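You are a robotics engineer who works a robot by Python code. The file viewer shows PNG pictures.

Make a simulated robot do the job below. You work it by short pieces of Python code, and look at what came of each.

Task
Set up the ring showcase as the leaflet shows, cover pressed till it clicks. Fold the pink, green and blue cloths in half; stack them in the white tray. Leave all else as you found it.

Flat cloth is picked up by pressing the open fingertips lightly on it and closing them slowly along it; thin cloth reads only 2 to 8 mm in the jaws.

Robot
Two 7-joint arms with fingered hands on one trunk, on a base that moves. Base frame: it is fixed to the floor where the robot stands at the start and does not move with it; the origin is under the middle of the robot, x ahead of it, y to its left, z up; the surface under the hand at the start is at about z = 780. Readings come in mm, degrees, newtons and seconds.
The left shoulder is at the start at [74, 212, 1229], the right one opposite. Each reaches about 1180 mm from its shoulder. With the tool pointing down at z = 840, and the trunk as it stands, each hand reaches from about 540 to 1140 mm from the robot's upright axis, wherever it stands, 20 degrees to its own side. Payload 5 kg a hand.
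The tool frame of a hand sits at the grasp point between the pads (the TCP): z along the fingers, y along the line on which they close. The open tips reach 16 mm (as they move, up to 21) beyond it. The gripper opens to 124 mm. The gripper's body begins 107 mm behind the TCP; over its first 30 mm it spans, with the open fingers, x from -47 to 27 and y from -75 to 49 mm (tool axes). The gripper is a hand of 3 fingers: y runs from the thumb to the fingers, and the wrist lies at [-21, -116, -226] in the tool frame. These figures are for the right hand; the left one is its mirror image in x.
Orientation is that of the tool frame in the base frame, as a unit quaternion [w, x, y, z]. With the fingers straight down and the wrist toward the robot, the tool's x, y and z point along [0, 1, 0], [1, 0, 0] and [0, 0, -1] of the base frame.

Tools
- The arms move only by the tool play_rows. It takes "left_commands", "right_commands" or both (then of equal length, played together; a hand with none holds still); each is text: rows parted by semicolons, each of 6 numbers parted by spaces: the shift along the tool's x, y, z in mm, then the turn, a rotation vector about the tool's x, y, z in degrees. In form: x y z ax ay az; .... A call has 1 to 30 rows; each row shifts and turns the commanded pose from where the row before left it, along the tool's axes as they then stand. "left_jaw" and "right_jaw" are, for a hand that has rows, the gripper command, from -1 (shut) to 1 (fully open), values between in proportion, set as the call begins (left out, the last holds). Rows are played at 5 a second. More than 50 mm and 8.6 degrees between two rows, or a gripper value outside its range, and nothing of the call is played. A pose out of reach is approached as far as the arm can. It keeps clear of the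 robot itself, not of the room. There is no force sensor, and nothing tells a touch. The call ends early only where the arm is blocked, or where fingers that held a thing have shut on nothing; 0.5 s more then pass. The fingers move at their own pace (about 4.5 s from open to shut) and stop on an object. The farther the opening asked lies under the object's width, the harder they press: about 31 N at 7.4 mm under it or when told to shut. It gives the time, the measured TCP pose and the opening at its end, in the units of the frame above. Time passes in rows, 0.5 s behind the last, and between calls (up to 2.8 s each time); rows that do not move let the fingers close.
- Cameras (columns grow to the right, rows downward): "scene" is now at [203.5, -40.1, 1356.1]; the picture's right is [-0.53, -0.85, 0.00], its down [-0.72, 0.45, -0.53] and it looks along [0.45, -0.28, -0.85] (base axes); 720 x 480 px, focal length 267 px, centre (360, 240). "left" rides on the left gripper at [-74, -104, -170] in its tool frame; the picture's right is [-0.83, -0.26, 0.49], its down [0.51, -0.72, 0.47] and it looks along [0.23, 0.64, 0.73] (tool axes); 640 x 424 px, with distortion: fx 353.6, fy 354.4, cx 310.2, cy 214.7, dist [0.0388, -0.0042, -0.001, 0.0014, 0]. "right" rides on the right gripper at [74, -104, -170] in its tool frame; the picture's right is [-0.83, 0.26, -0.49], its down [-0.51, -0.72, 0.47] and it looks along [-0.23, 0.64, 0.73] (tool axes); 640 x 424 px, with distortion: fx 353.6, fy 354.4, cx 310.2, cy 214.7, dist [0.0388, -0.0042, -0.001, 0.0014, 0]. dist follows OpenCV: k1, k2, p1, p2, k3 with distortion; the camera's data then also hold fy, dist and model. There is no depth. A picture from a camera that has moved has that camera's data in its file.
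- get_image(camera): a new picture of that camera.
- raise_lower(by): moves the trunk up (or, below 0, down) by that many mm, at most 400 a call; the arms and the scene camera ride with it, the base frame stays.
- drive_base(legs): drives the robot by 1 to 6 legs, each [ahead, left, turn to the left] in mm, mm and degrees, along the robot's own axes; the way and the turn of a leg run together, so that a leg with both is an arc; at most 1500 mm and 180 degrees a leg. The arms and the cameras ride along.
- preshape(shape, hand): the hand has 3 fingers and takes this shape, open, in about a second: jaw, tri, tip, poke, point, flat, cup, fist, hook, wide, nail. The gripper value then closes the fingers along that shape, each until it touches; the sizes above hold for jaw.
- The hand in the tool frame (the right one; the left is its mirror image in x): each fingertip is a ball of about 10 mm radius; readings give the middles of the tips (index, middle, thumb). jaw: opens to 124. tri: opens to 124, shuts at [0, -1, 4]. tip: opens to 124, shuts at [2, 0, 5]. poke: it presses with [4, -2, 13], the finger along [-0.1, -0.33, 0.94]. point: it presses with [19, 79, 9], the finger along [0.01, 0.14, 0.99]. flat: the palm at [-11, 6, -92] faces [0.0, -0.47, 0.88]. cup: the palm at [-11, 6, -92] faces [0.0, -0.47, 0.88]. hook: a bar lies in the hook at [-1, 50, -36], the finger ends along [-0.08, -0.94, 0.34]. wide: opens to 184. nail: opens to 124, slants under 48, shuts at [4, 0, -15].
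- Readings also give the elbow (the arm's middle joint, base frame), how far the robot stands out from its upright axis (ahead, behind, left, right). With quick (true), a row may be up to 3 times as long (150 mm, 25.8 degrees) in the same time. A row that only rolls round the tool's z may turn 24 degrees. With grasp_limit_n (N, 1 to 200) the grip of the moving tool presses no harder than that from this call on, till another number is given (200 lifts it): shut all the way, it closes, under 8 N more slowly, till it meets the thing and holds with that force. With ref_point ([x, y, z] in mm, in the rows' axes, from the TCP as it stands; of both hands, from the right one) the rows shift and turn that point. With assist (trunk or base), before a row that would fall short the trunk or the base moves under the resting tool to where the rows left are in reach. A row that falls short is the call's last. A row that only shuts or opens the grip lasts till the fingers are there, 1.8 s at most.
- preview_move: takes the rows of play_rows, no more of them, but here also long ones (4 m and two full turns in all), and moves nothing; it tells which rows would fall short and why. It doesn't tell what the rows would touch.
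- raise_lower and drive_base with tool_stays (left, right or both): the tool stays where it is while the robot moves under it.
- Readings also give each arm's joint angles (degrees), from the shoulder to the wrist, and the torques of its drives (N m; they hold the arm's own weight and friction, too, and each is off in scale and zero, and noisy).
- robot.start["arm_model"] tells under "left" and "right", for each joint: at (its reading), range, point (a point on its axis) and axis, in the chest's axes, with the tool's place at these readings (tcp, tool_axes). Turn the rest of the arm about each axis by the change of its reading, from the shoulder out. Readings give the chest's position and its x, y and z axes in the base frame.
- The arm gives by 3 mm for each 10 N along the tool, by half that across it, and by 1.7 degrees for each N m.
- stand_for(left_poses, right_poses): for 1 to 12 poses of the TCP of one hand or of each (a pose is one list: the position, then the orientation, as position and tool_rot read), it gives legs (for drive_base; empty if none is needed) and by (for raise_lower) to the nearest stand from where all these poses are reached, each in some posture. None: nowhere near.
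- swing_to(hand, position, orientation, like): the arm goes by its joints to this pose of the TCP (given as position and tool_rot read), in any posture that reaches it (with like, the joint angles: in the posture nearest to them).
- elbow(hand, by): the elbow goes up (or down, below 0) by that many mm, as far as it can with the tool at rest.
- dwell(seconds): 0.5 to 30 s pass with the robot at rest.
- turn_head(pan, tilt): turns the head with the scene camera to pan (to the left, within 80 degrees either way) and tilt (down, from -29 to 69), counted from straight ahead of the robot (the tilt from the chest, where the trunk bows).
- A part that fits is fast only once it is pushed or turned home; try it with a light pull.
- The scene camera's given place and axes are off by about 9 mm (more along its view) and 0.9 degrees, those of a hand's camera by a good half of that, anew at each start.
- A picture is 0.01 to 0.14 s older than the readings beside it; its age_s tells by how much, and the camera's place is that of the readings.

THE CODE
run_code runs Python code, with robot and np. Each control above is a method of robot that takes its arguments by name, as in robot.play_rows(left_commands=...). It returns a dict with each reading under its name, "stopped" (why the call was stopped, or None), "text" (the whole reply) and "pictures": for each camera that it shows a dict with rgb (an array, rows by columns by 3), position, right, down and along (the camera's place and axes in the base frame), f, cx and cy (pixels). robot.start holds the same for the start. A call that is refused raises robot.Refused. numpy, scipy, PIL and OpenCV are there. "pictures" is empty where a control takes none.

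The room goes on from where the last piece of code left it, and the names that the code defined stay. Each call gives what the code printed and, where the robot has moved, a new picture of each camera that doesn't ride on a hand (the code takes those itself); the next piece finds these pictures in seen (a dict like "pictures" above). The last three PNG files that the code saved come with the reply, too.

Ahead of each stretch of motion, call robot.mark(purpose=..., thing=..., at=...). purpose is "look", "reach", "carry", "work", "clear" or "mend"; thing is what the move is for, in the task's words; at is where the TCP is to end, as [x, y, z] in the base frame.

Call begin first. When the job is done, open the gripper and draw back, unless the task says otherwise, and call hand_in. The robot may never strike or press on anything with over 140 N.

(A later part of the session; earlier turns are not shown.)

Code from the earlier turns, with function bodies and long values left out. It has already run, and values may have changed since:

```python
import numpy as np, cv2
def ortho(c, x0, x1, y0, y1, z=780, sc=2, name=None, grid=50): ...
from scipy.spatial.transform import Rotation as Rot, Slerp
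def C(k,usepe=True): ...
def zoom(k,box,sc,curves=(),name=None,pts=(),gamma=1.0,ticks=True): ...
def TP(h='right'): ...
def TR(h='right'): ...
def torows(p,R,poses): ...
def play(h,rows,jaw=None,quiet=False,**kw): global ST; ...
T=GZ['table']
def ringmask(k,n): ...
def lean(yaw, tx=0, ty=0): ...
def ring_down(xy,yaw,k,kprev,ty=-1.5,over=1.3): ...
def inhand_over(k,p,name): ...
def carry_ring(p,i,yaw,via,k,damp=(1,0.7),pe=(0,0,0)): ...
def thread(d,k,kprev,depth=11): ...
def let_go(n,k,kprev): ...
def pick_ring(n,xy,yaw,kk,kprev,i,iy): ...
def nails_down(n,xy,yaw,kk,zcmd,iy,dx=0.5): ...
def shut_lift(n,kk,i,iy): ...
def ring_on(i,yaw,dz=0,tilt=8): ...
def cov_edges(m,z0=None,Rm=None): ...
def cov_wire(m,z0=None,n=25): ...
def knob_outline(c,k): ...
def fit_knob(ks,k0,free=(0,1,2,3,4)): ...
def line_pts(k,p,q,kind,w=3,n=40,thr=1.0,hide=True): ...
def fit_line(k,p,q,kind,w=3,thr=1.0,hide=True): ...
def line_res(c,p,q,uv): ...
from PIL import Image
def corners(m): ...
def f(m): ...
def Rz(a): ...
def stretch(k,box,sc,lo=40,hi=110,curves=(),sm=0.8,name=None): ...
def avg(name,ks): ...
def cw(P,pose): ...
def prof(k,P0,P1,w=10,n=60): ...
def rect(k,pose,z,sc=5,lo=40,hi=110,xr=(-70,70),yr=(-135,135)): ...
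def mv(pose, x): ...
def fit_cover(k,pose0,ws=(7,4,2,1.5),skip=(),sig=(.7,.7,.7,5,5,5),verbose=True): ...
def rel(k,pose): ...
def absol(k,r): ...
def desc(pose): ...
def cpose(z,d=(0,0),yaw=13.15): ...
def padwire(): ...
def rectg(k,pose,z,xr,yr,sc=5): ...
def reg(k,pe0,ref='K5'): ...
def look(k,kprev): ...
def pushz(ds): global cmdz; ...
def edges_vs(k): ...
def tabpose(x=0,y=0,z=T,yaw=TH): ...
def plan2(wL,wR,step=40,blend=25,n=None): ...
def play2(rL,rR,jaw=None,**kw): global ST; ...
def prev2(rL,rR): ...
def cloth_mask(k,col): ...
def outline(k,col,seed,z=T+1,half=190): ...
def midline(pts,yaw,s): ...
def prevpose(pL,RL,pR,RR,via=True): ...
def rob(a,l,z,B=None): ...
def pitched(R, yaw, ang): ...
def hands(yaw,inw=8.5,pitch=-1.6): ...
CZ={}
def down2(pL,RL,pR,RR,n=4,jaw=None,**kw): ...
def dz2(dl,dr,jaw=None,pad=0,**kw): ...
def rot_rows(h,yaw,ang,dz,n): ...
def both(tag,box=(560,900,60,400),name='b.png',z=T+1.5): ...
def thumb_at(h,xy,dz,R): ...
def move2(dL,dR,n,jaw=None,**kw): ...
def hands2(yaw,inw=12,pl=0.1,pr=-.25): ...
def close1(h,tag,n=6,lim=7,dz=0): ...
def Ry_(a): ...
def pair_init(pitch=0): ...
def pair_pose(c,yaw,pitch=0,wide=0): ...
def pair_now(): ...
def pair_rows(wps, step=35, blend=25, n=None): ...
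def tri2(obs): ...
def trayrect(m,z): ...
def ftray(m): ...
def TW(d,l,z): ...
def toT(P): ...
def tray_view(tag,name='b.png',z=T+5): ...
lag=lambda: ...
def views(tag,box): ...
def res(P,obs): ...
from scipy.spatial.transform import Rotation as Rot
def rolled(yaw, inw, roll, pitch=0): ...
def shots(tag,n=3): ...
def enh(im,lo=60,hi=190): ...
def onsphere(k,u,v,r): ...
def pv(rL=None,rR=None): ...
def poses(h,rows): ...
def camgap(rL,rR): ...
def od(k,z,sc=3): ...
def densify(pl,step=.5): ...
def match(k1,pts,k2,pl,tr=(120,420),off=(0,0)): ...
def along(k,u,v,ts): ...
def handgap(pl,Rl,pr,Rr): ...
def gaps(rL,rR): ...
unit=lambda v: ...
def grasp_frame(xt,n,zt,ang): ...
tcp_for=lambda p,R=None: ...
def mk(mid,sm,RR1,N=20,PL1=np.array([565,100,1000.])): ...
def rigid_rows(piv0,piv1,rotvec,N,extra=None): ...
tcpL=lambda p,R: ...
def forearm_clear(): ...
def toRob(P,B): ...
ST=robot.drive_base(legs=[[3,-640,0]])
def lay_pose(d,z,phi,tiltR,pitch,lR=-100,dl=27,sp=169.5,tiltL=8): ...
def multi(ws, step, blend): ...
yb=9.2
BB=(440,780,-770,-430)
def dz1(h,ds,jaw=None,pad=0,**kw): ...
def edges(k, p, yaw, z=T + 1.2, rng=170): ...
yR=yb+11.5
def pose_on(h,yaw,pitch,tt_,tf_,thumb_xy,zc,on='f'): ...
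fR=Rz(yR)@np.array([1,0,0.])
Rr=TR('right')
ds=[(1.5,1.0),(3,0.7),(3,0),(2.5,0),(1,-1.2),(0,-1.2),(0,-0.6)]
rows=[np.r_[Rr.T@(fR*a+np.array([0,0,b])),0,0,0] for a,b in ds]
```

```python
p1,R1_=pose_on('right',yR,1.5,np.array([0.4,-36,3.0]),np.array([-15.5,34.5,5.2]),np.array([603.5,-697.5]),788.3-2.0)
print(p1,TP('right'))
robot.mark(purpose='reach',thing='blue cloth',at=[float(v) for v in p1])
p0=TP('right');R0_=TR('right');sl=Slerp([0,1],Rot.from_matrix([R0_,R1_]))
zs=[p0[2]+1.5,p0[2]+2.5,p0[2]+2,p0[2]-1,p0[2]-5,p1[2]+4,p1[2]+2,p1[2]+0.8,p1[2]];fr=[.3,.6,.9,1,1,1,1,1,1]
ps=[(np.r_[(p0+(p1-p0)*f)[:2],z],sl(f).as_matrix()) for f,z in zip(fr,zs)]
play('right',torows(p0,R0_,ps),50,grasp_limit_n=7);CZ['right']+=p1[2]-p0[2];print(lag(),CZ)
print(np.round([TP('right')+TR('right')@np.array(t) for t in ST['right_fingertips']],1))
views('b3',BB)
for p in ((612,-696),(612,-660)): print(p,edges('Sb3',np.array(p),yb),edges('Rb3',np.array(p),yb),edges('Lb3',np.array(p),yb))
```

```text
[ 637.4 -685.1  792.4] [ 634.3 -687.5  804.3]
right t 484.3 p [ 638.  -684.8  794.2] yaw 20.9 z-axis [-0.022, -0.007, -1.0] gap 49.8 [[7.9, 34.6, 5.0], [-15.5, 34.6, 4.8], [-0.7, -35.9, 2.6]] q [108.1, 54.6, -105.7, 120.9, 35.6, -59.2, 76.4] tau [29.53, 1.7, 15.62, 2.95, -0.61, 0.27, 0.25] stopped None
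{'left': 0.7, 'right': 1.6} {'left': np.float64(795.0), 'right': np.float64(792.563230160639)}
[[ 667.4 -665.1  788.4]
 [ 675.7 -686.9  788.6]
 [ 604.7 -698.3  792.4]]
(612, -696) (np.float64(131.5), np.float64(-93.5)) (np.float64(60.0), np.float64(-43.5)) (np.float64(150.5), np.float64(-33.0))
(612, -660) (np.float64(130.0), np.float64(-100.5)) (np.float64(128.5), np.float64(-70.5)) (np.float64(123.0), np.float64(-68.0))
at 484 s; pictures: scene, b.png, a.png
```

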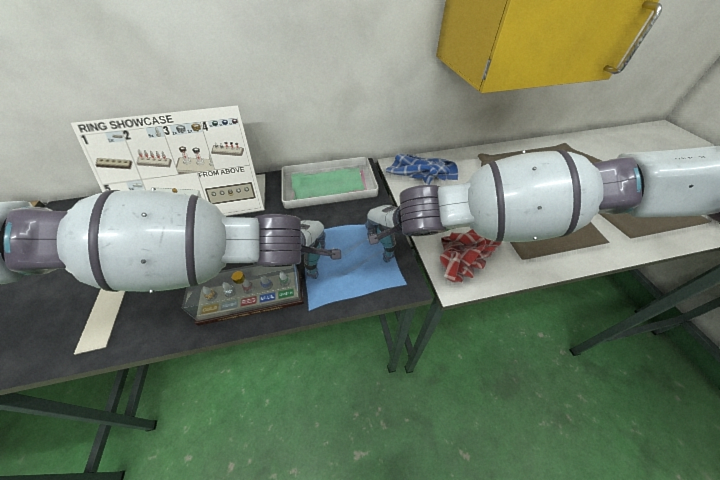

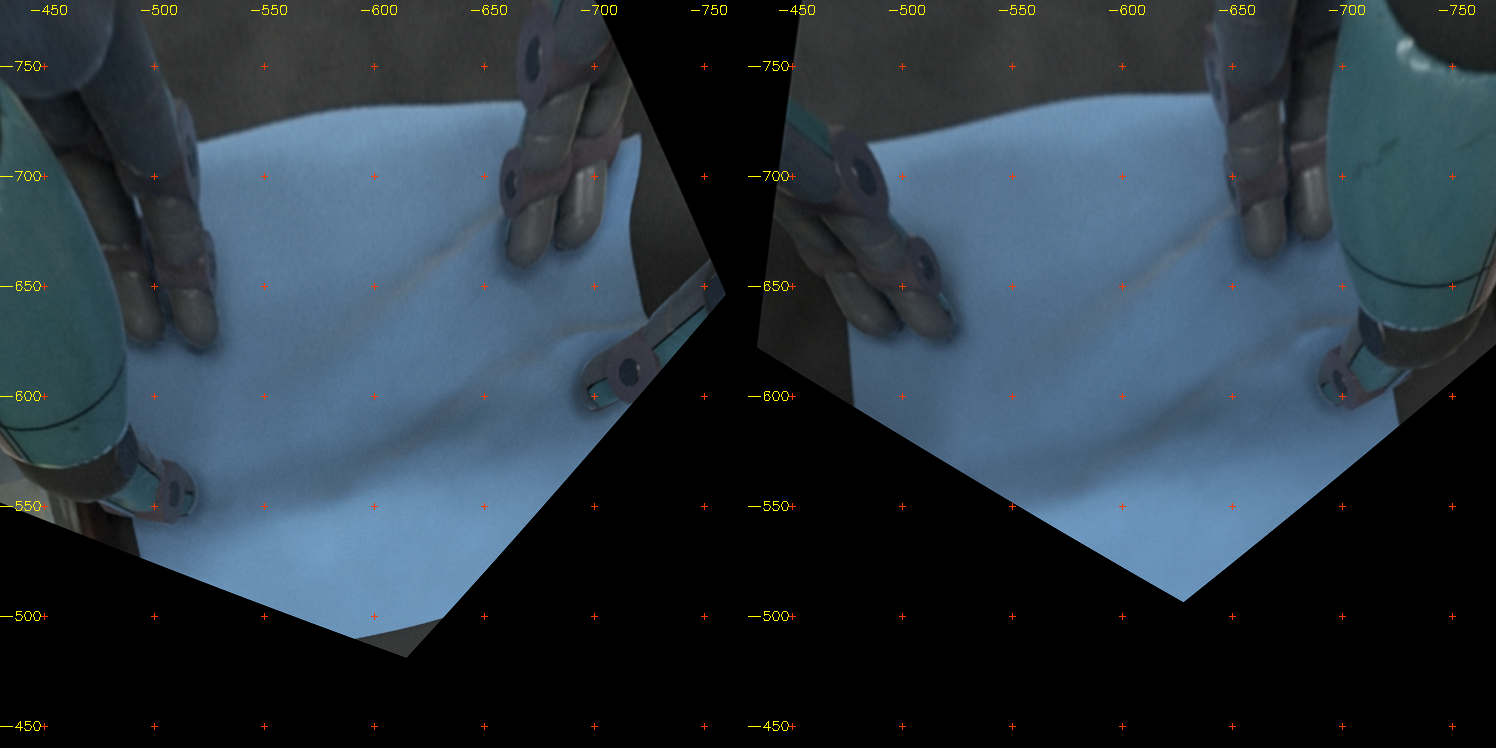

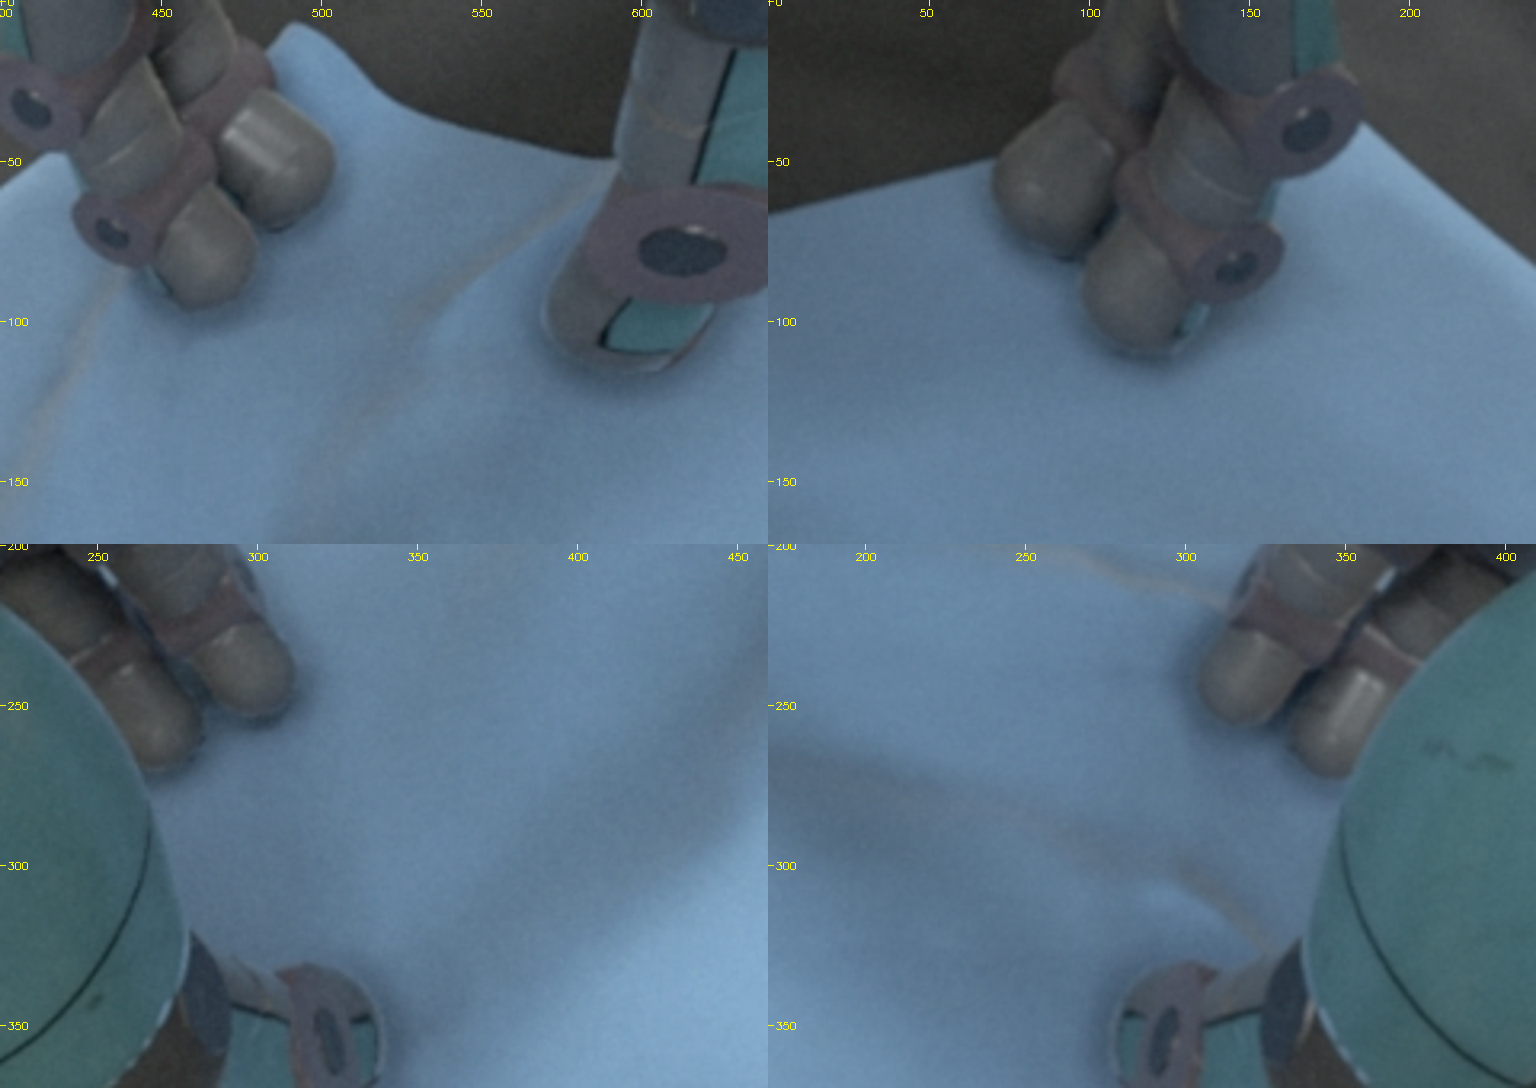

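```python
robot.mark(purpose='work',thing='blue cloth',at=[627,-689,793])
Rr=TR('right')
rows=[np.r_[Rr.T@(-fR*1.5+np.array([0,0,-0.12])),0,0,0] for i in range(7)]
play('right',rows,28,grasp_limit_n=7);CZ['right']-=0.84;print(lag(),CZ)
print(np.round([TP('right')+TR('right')@np.array(t) for t in ST['right_fingertips']],1))
views('b4',BB)
for p in ((612,-696),(612,-660)): print(p,edges('Sb4',np.array(p),yb),edges('Rb4',np.array(p),yb),edges('Lb4',np.array(p),yb))
```

```text
right t 486.1 p [ 629.1 -687.9  794.6] yaw 20.4 z-axis [-0.02, -0.008, -1.0] gap 28.6 [[8.6, 24.7, 5.5], [-14.6, 24.0, 3.3], [0.3, -24.7, 2.8]] q [107.5, 55.3, -105.5, 122.3, 34.6, -60.4, 77.4] tau [27.11, 2.66, 11.87, 3.47, 0.27, -0.18, -0.02] stopped None
{'left': 0.7, 'right': 2.9} {'left': np.float64(795.0), 'right': np.float64(791.723230160639)}
[[ 649.1 -671.3  788.6]
 [ 656.6 -693.3  790.8]
 [ 605.8 -696.2  792.3]]
(612, -696) (np.float64(124.5), np.float64(-94.0)) (np.float64(158.0), np.float64(-54.0)) (np.float64(133.0), np.float64(-33.0))
(612, -660) (np.float64(128.5), np.float64(-100.0)) (np.float64(125.0), np.float64(-80.0)) (np.float64(120.0), np.float64(-68.0))
at 486 s; pictures: scene, b.png, a.png
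```

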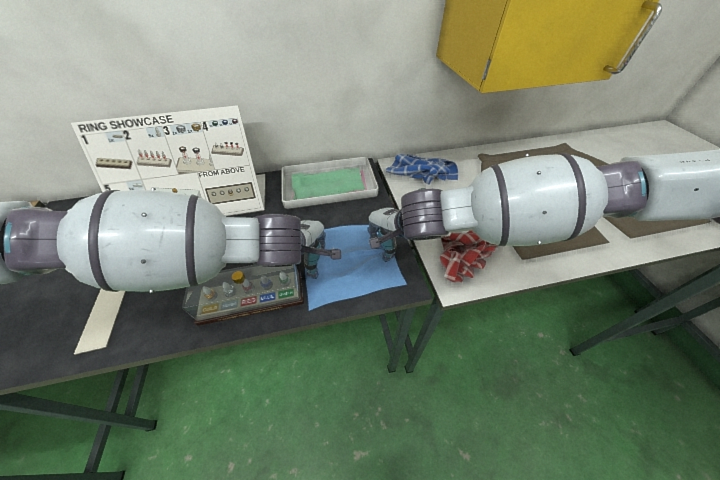

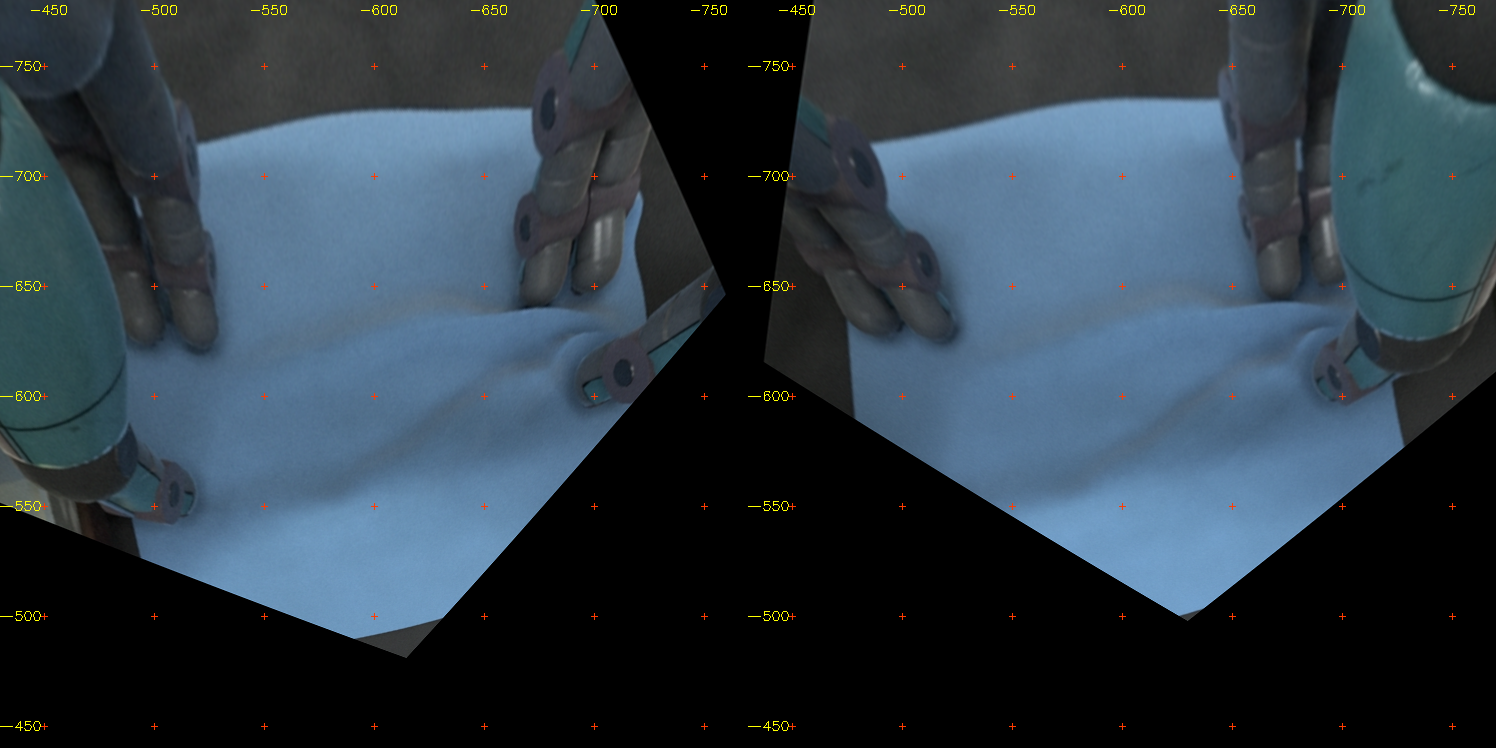

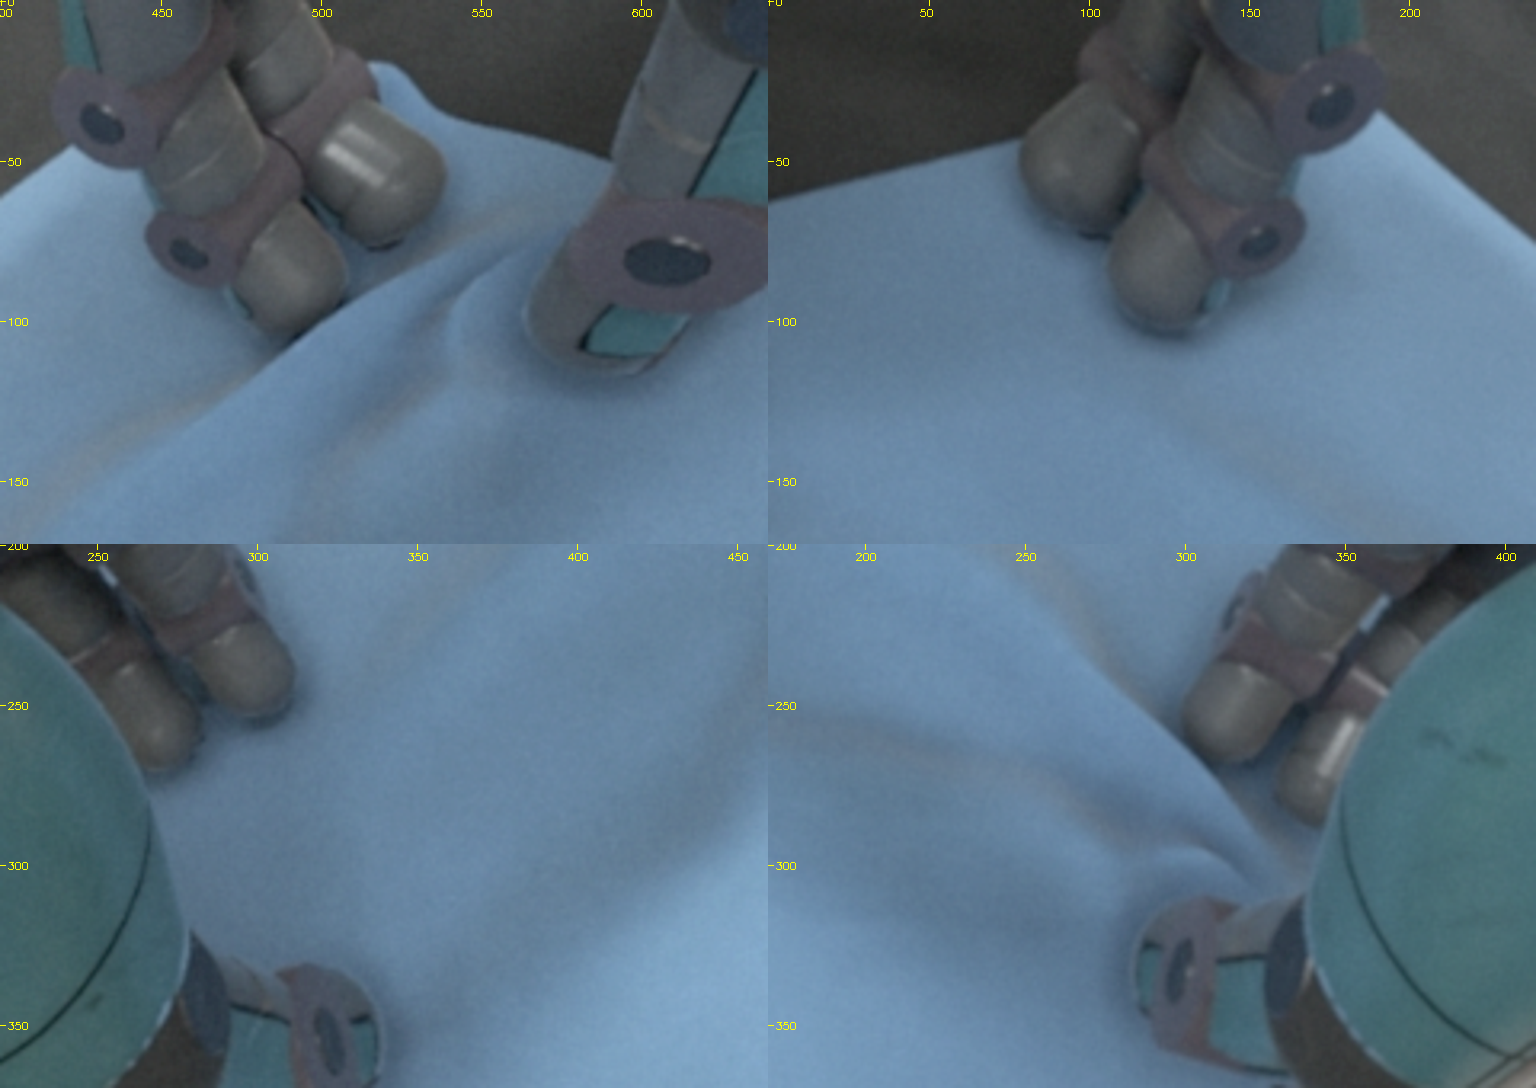

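```python
Rr=TR('right')
dzs=[0.2,0.1,0,-0.1,-0.2,-0.2,-0.2,-0.2]
rows=[np.r_[Rr.T@(-fR*1.5+np.array([0,0,d])),0,0,0] for d in dzs]+[np.zeros(6)]*2
play('right',rows,0,grasp_limit_n=7);CZ['right']+=sum(dzs);print(lag(),CZ)
print(np.round([TP('right')+TR('right')@np.array(t) for t in ST['right_fingertips']],1))
views('b5',BB)
for p in ((612,-696),(612,-660)): print(p,edges('Sb5',np.array(p),yb),edges('Rb5',np.array(p),yb),edges('Lb5',np.array(p),yb))
```

```text
right t 488.4 p [ 618.4 -692.5  795.1] yaw 20.6 z-axis [-0.018, -0.012, -1.0] gap 0.0 [[7.8, 19.0, 4.2], [-14.7, 6.4, 6.4], [1.8, -3.6, 3.4]] q [107.9, 56.0, -106.5, 123.8, 33.8, -60.8, 78.1] tau [26.34, 2.18, 12.2, 4.17, 0.33, 0.16, 0.25] stopped None
{'left': 0.5, 'right': 4.0} {'left': np.float64(795.0), 'right': np.float64(791.123230160639)}
[[ 633.4 -678.6  790.5]
 [ 629.5 -704.1  788.6]
 [ 614.3 -692.1  791.8]]
(612, -696) (np.float64(112.0), np.float64(-94.0)) (np.float64(169.5), np.float64(-67.0)) (np.float64(111.0), np.float64(-33.0))
(612, -660) (np.float64(119.5), np.float64(-100.5)) (np.float64(116.5), np.float64(-93.5)) (np.float64(112.0), np.float64(-68.0))
at 488 s; pictures: scene, b.png, a.png
```

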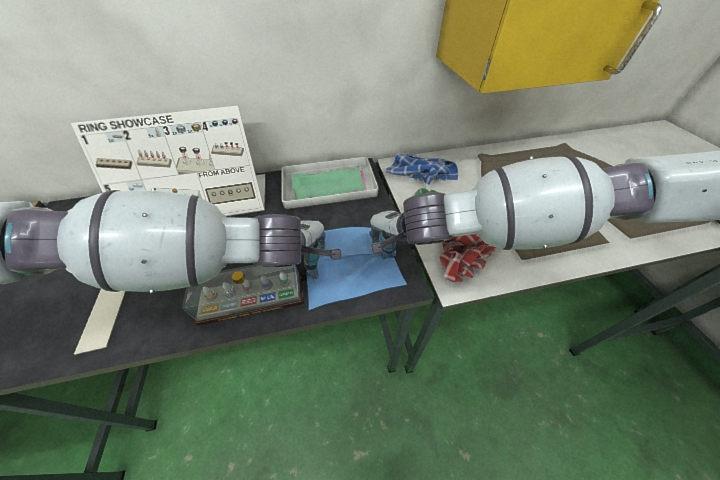

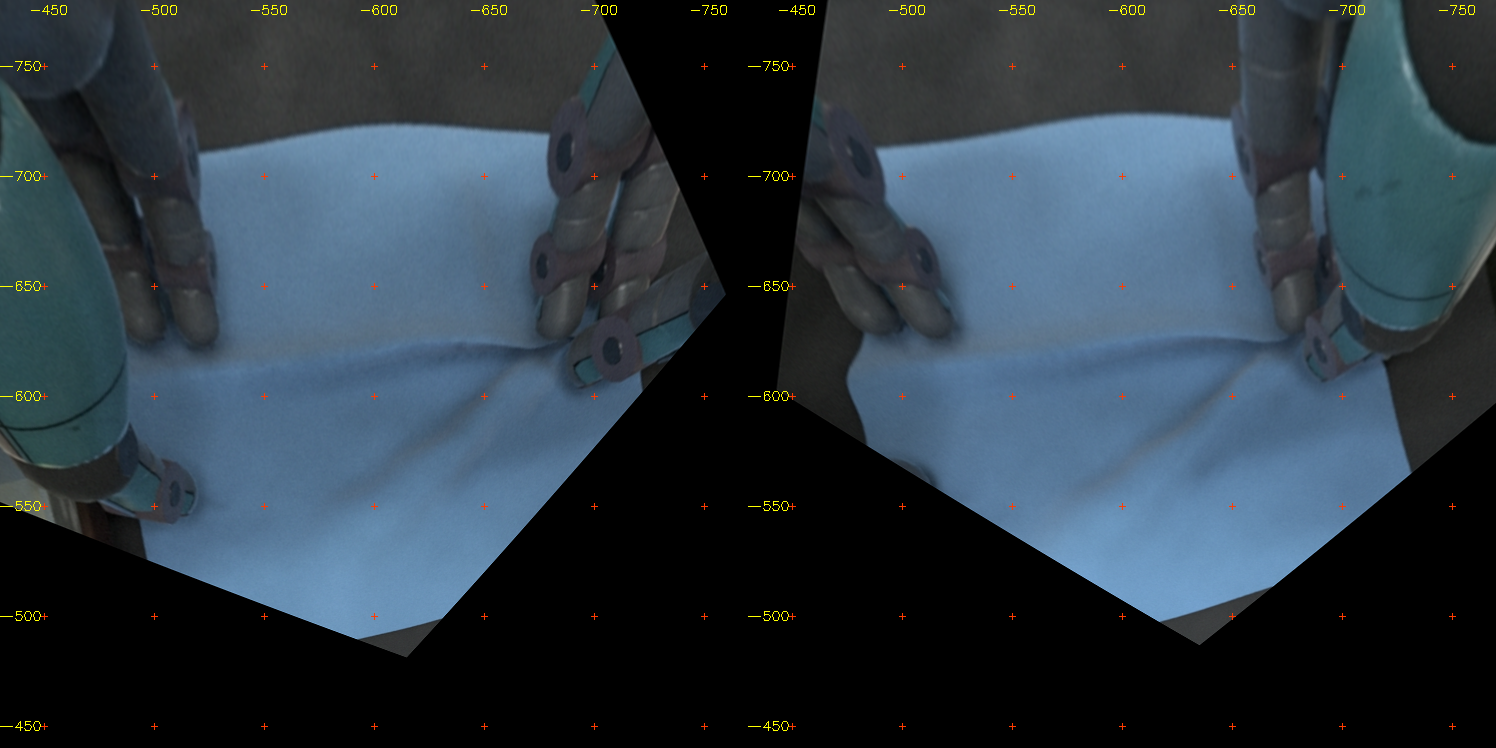

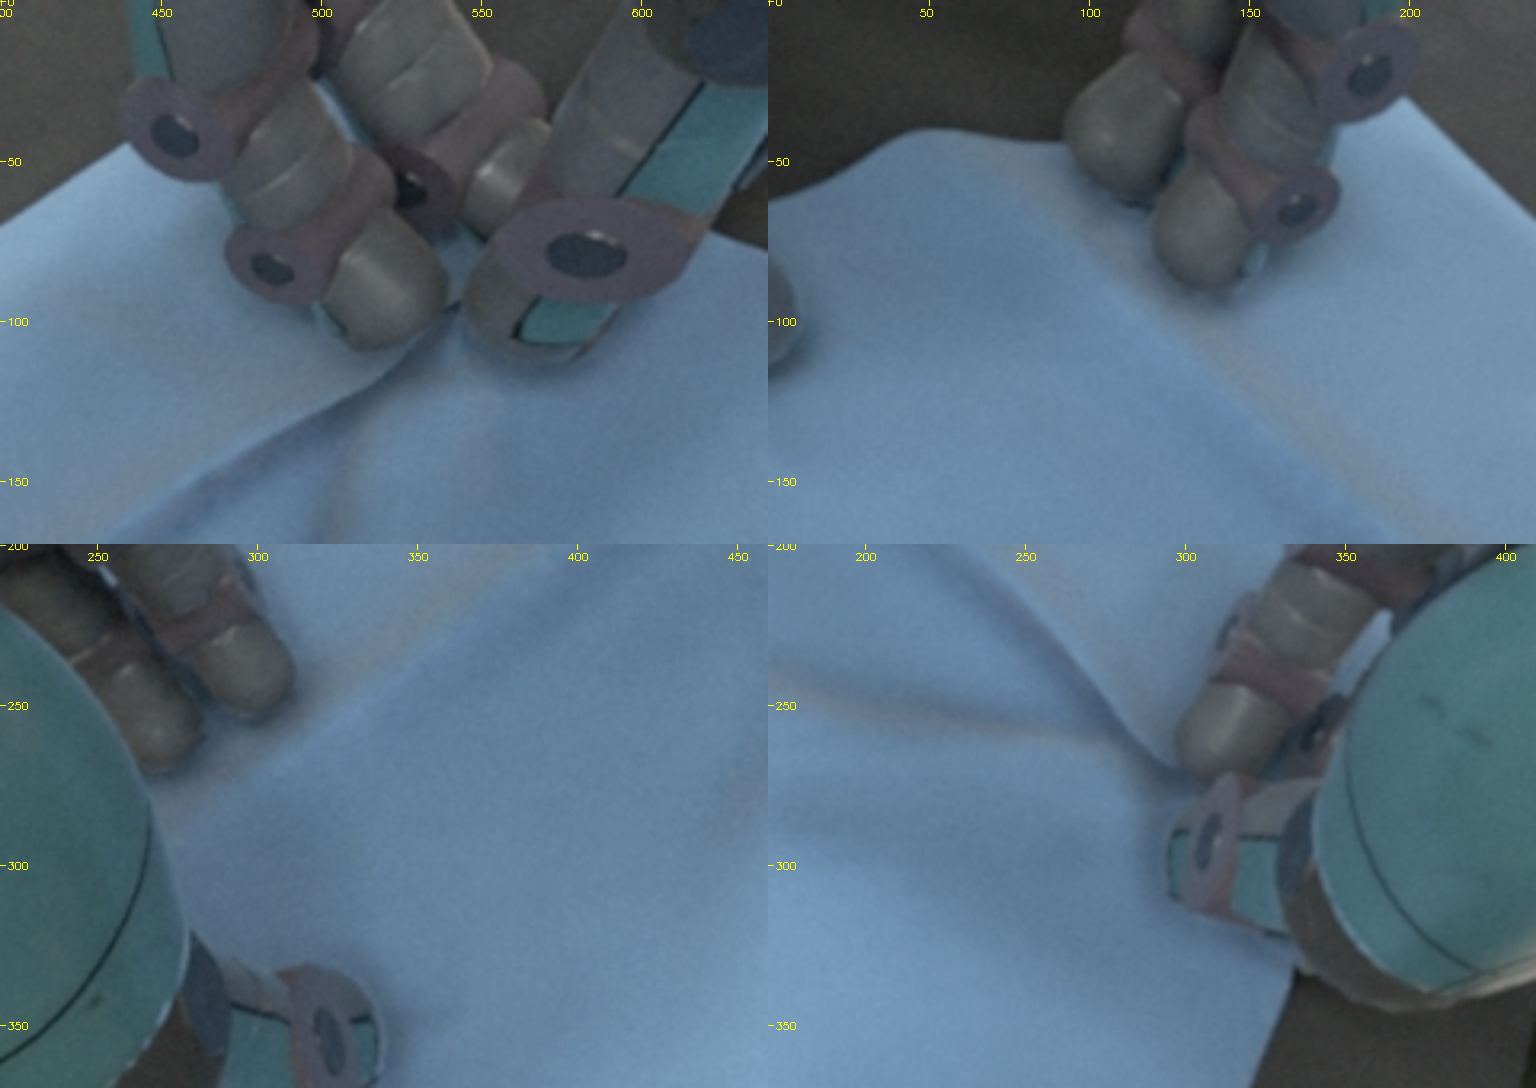

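```python
shots('b5',4)
Image.fromarray(np.hstack([zoom('Lb5',(470,40,620,170),5.5,gamma=.7),zoom('Rb5',(230,210,380,340),5.5,gamma=.7)])).save('a.png')
ortho(C('Sb5'),440,780,-770,-430,z=T+1.5,sc=2.6,name='b.png')
print(ST['text'])
```

```text
time: 488.4
left_position: [591.0, -514.1, 795.5]
left_tool_rot: [0.0, 0.721, 0.693, -0.001]
left_finger_gap: 53.8
left_shape: jaw
left_fingertips: [[-7.6, 36.1, 5.1], [16.6, 36.8, 4.4], [0.6, -38.3, 3.1]]
left_joint angles: [114.0, 36.7, -113.0, 119.1, 34.2, -62.8, 88.2]
left_joint torques: [35.25, -1.15, 20.87, -1.13, -0.96, 0.79, 0.72]
left_elbow: [329.2, -103.0, 1184.1]
right_position: [618.4, -692.5, 795.1]
right_tool_rot: [-0.004, 0.569, 0.822, -0.01]
right_finger_gap: 0.0
right_shape: jaw
right_fingertips: [[7.8, 19.0, 4.2], [-14.7, 6.4, 6.4], [1.8, -3.6, 3.4]]
right_joint angles: [107.9, 56.0, -106.5, 123.8, 33.8, -60.8, 78.1]
right_joint torques: [26.34, 2.18, 12.2, 4.17, 0.33, 0.16, 0.25]
right_elbow: [443.0, -1163.0, 1164.2]
right joints allow a turn about the tool's z of: [100.0, -50.0]
trunk travel left (down, up): [-421.0, 142.0]
robot x, y, heading: [-37.0, -662.9, 12.1]
stands out: [740.0, 260.0, 560.0, 670.0]
chest position: [18.6, -652.2, 1236.5]
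chest axes: [[0.862, 0.1858, -0.4716], [-0.2107, 0.9776, 0.0], [0.461, 0.0994, 0.8818]]
head pan, tilt: [-12.1, 50.1]
at 488 s; pictures: a.png, b.png
```

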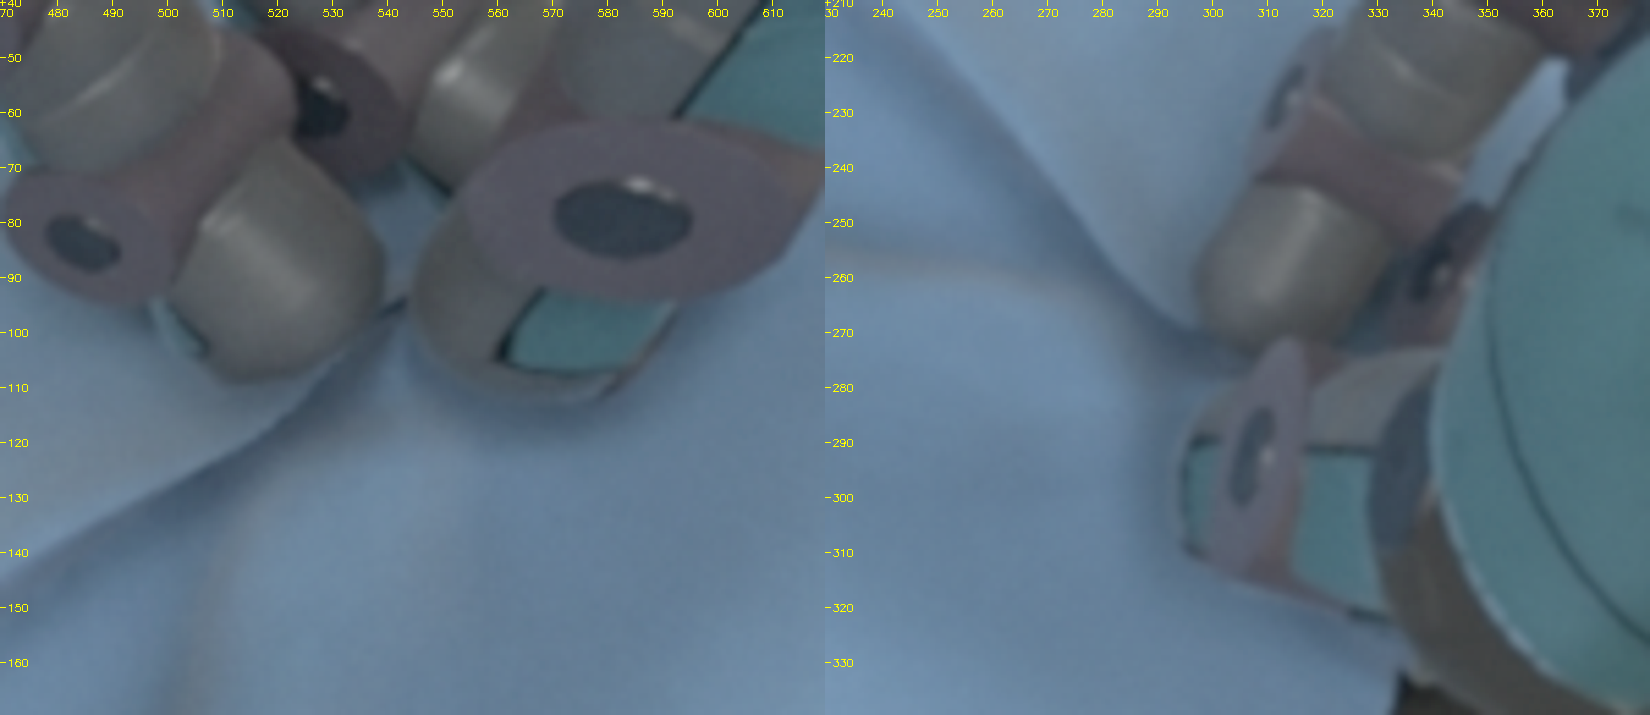

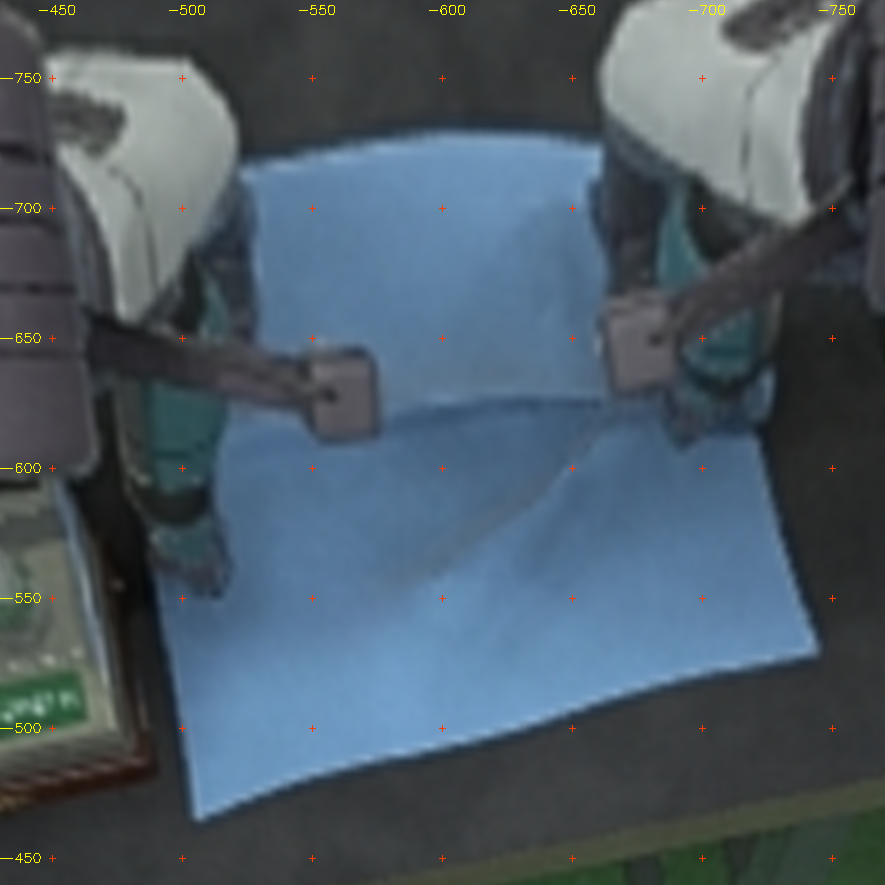

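```python
robot.mark(purpose='work',thing='blue cloth',at=[585,-514,794])
yL=-2.3;fL=Rz(yL)@np.array([1,0,0.])
p0=TP('left');R0_=TR('left');R1_=lean(yL,0,1.4);sl=Slerp([0,1],Rot.from_matrix([R0_,R1_]))
ps=[(p0+np.array([0,0,-d]),sl(f).as_matrix()) for d,f in ((0.9,.6),(1.6,1),(2.0,1))]
play('left',torows(p0,R0_,ps));CZ['left']-=2.0;print(lag())
print(np.round([TP('left')+TR('left')@np.array(t) for t in ST['left_fingertips']],1))
Rl=TR('left')
rows=[np.r_[Rl.T@(-fL*1.3),0,0,0] for i in range(7)]
play('left',rows,32,grasp_limit_n=7);print(lag(),CZ)
print(np.round([TP('left')+TR('left')@np.array(t) for t in ST['left_fingertips']],1))
views('b6',BB)
for k in ('b5','b6'):
  for p in ((591,-514),(595,-545)): print(k,p,edges('S'+k,np.array(p),yb),edges('R'+k,np.array(p),yb),edges('L'+k,np.array(p),yb))
```

```text
left t 489.5 p [ 591.1 -513.9  795.4] yaw -2.3 z-axis [-0.02, -0.002, -1.0] gap 53.5 [[-7.6, 36.1, 5.1], [16.6, 36.8, 4.4], [0.6, -38.3, 3.1]] q [114.2, 36.6, -112.9, 118.6, 35.8, -62.5, 87.4] tau [30.53, -0.8, 17.91, -2.99, -0.41, 0.81, 0.67] stopped None
{'left': 2.4, 'right': 4.2}
[[ 626.8 -522.9  789.6]
 [ 628.4 -498.8  790.2]
 [ 552.8 -511.8  793.1]]
left t 491.3 p [ 583.2 -514.1  795.5] yaw -2.3 z-axis [-0.02, -0.002, -1.0] gap 32.2 [[-8.1, 27.9, 5.1], [15.0, 24.7, 4.8], [-0.1, -27.0, 3.4]] q [113.9, 37.1, -112.8, 119.7, 35.2, -63.2, 87.8] tau [30.94, 0.27, 19.0, -1.64, -0.19, 0.69, 0.58] stopped None
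{'left': 2.5, 'right': 4.2} {'left': np.float64(793.0), 'right': np.float64(791.123230160639)}
[[ 610.7 -523.3  789.9]
 [ 608.4 -500.1  790.2]
 [ 556.2 -513.1  792.6]]
b5 (591, -514) (np.float64(38.0), np.float64(-119.5)) (np.float64(124.5), np.float64(-35.0)) (np.float64(41.0), np.float64(-77.0))
b5 (595, -545) (np.float64(124.0), np.float64(-113.0)) (np.float64(123.5), np.float64(-60.5)) (np.float64(118.0), np.float64(-94.0))
b6 (591, -514) (np.float64(33.0), np.float64(-120.0)) (np.float64(116.0), np.float64(-35.0)) (np.float64(20.5), np.float64(-85.5))
b6 (595, -545) (np.float64(118.0), np.float64(-113.0)) (np.float64(117.0), np.float64(-61.0)) (np.float64(111.5), np.float64(-102.5))
at 491 s; pictures: scene, b.png, a.png
```

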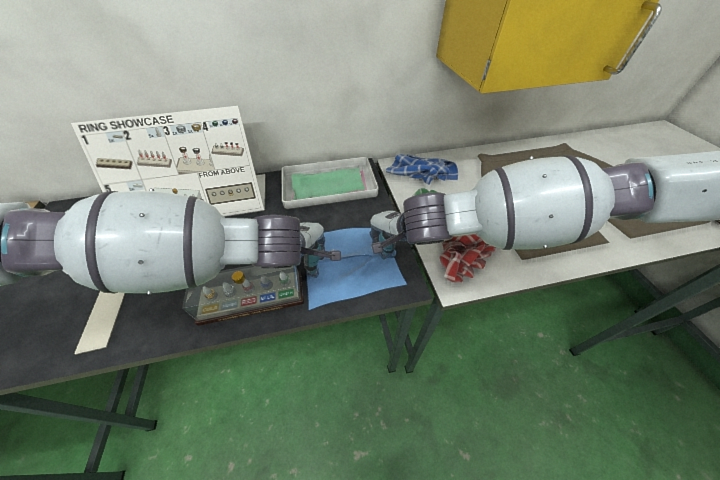

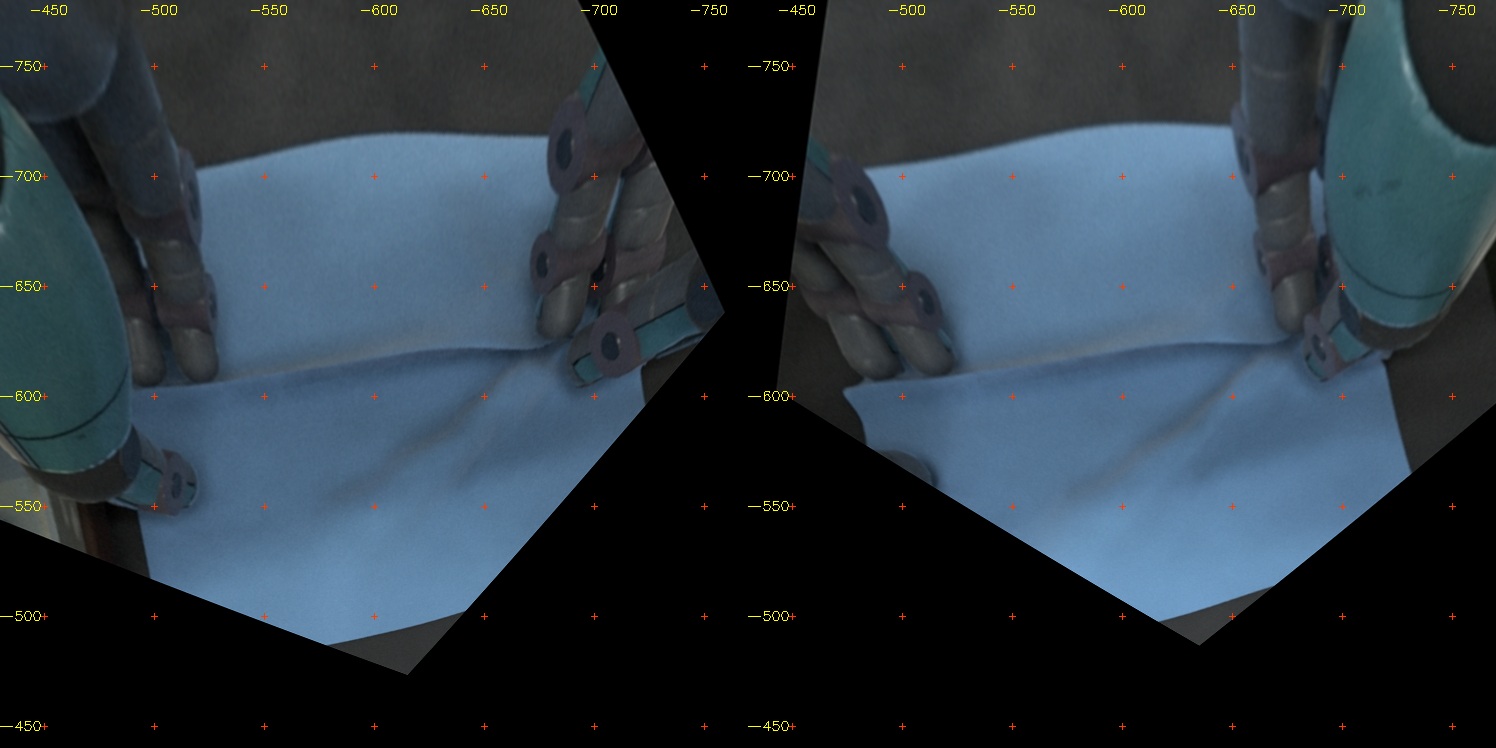

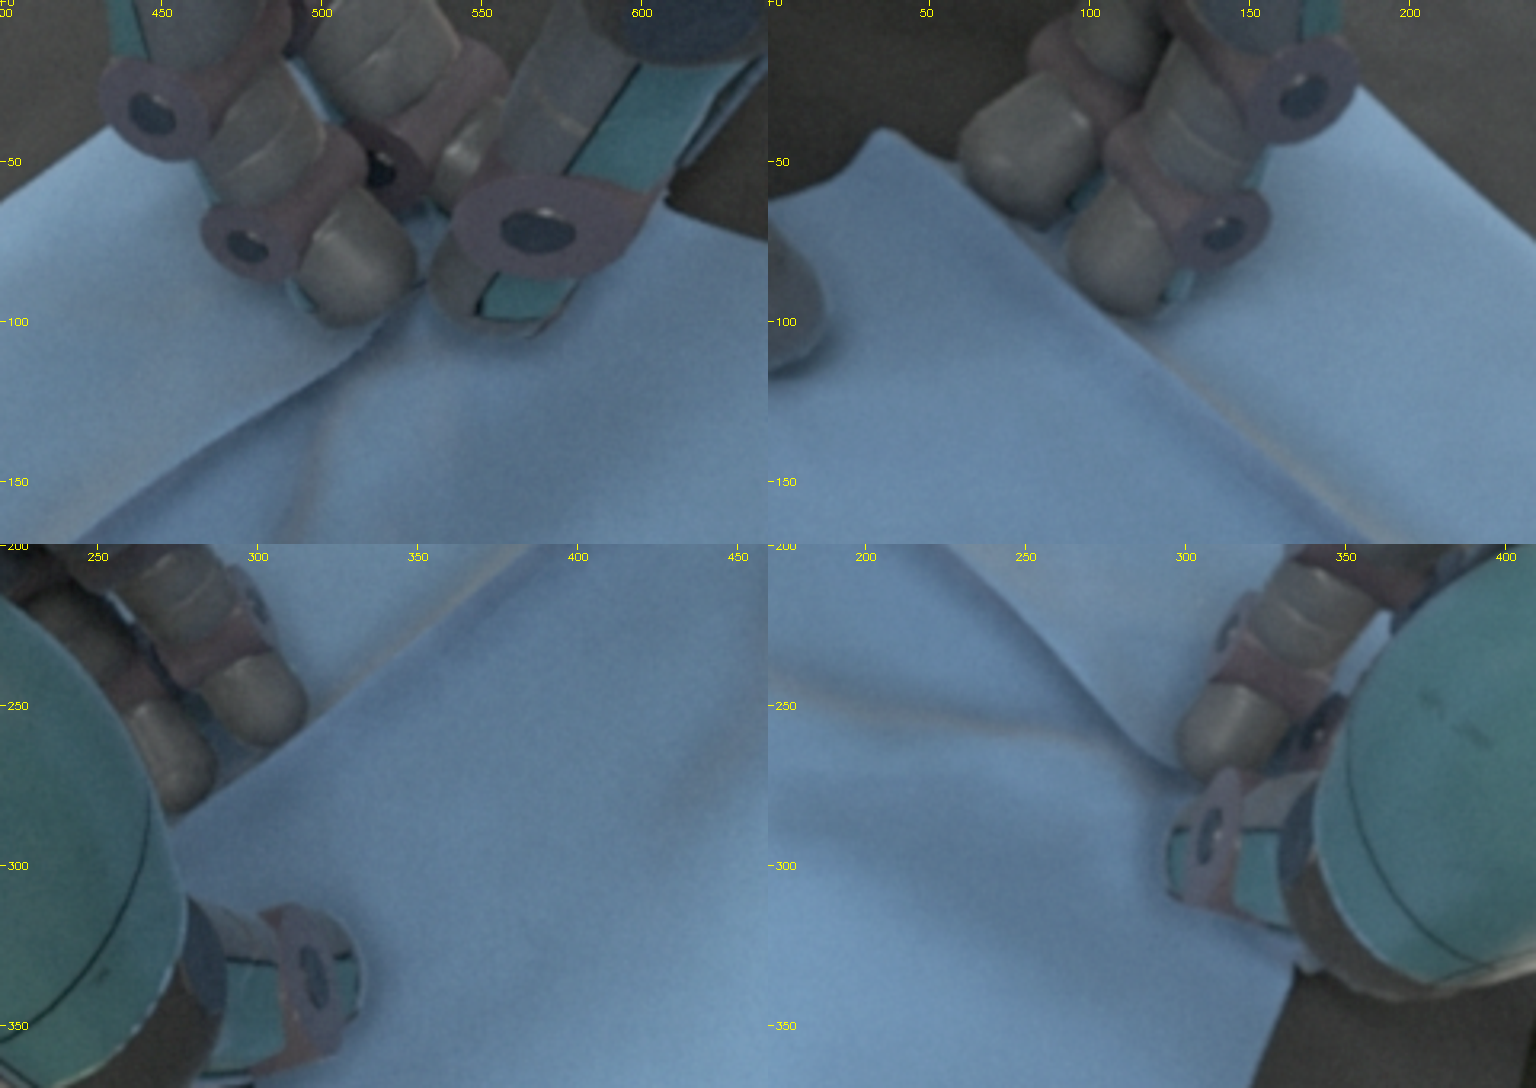

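```python
p0=TP('left');R0_=TR('left');R1_=Rot.from_rotvec(np.radians(2.6)*(Rz(yL)@np.array([0,-1,0.]))).as_matrix()@R0_
print(np.round(R1_[:,2],3),np.round(R1_@np.array([0,-27,3.4]),1),np.round(R0_@np.array([0,-27,3.4]),1))
assert (R1_@np.array([0,-27,3.4]))[2]<(R0_@np.array([0,-27,3.4]))[2]
sl=Slerp([0,1],Rot.from_matrix([R0_,R1_]))
ps=[(p0+fL*a,sl(f).as_matrix()) for a,f in ((1,.8),(2.5,1),(4,1),(5.5,1),(7,1),(8.5,1),(9.5,1))]
play('left',torows(p0,R0_,ps),14,grasp_limit_n=7);print(lag(),CZ)
print(np.round([TP('left')+TR('left')@np.array(t) for t in ST['left_fingertips']],1))
views('b7',BB)
for k in ('b6','b7'):
  for p in ((591,-514),(595,-545)): print(k,p,edges('S'+k,np.array(p),yb),edges('R'+k,np.array(p),yb),edges('L'+k,np.array(p),yb))
```

```text
[ 0. -0. -1.] [-26.9   1.1  -4.1] [-27.    1.1  -2.9]
left t 493.1 p [ 590.9 -514.3  794.6] yaw -2.1 z-axis [0.018, -0.005, -1.0] gap 11.2 [[-7.8, 14.2, 5.4], [14.9, 12.8, 3.9], [-0.2, -13.7, 3.9]] q [113.0, 37.1, -112.4, 119.5, 32.1, -63.3, 88.8] tau [33.99, -0.56, 20.71, -2.34, -0.85, 0.47, 0.62] stopped None
{'left': 1.6, 'right': 4.1} {'left': np.float64(793.0), 'right': np.float64(791.123230160639)}
[[ 604.9 -522.6  789.5]
 [ 604.3 -499.9  790.9]
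 [ 577.3 -514.   790.4]]
b6 (591, -514) (np.float64(33.0), np.float64(-120.0)) (np.float64(116.0), np.float64(-35.0)) (np.float64(20.5), np.float64(-85.5))
b6 (595, -545) (np.float64(118.0), np.float64(-113.0)) (np.float64(117.0), np.float64(-61.0)) (np.float64(111.5), np.float64(-102.5))
b7 (591, -514) (np.float64(30.0), np.float64(-105.0)) (np.float64(109.5), np.float64(-35.5)) (np.float64(159.5), np.float64(-76.5))
b7 (595, -545) (np.float64(112.0), np.float64(-101.5)) (np.float64(111.0), np.float64(-61.0)) (np.float64(105.5), np.float64(-93.5))
at 493 s; pictures: scene, b.png, a.png
```

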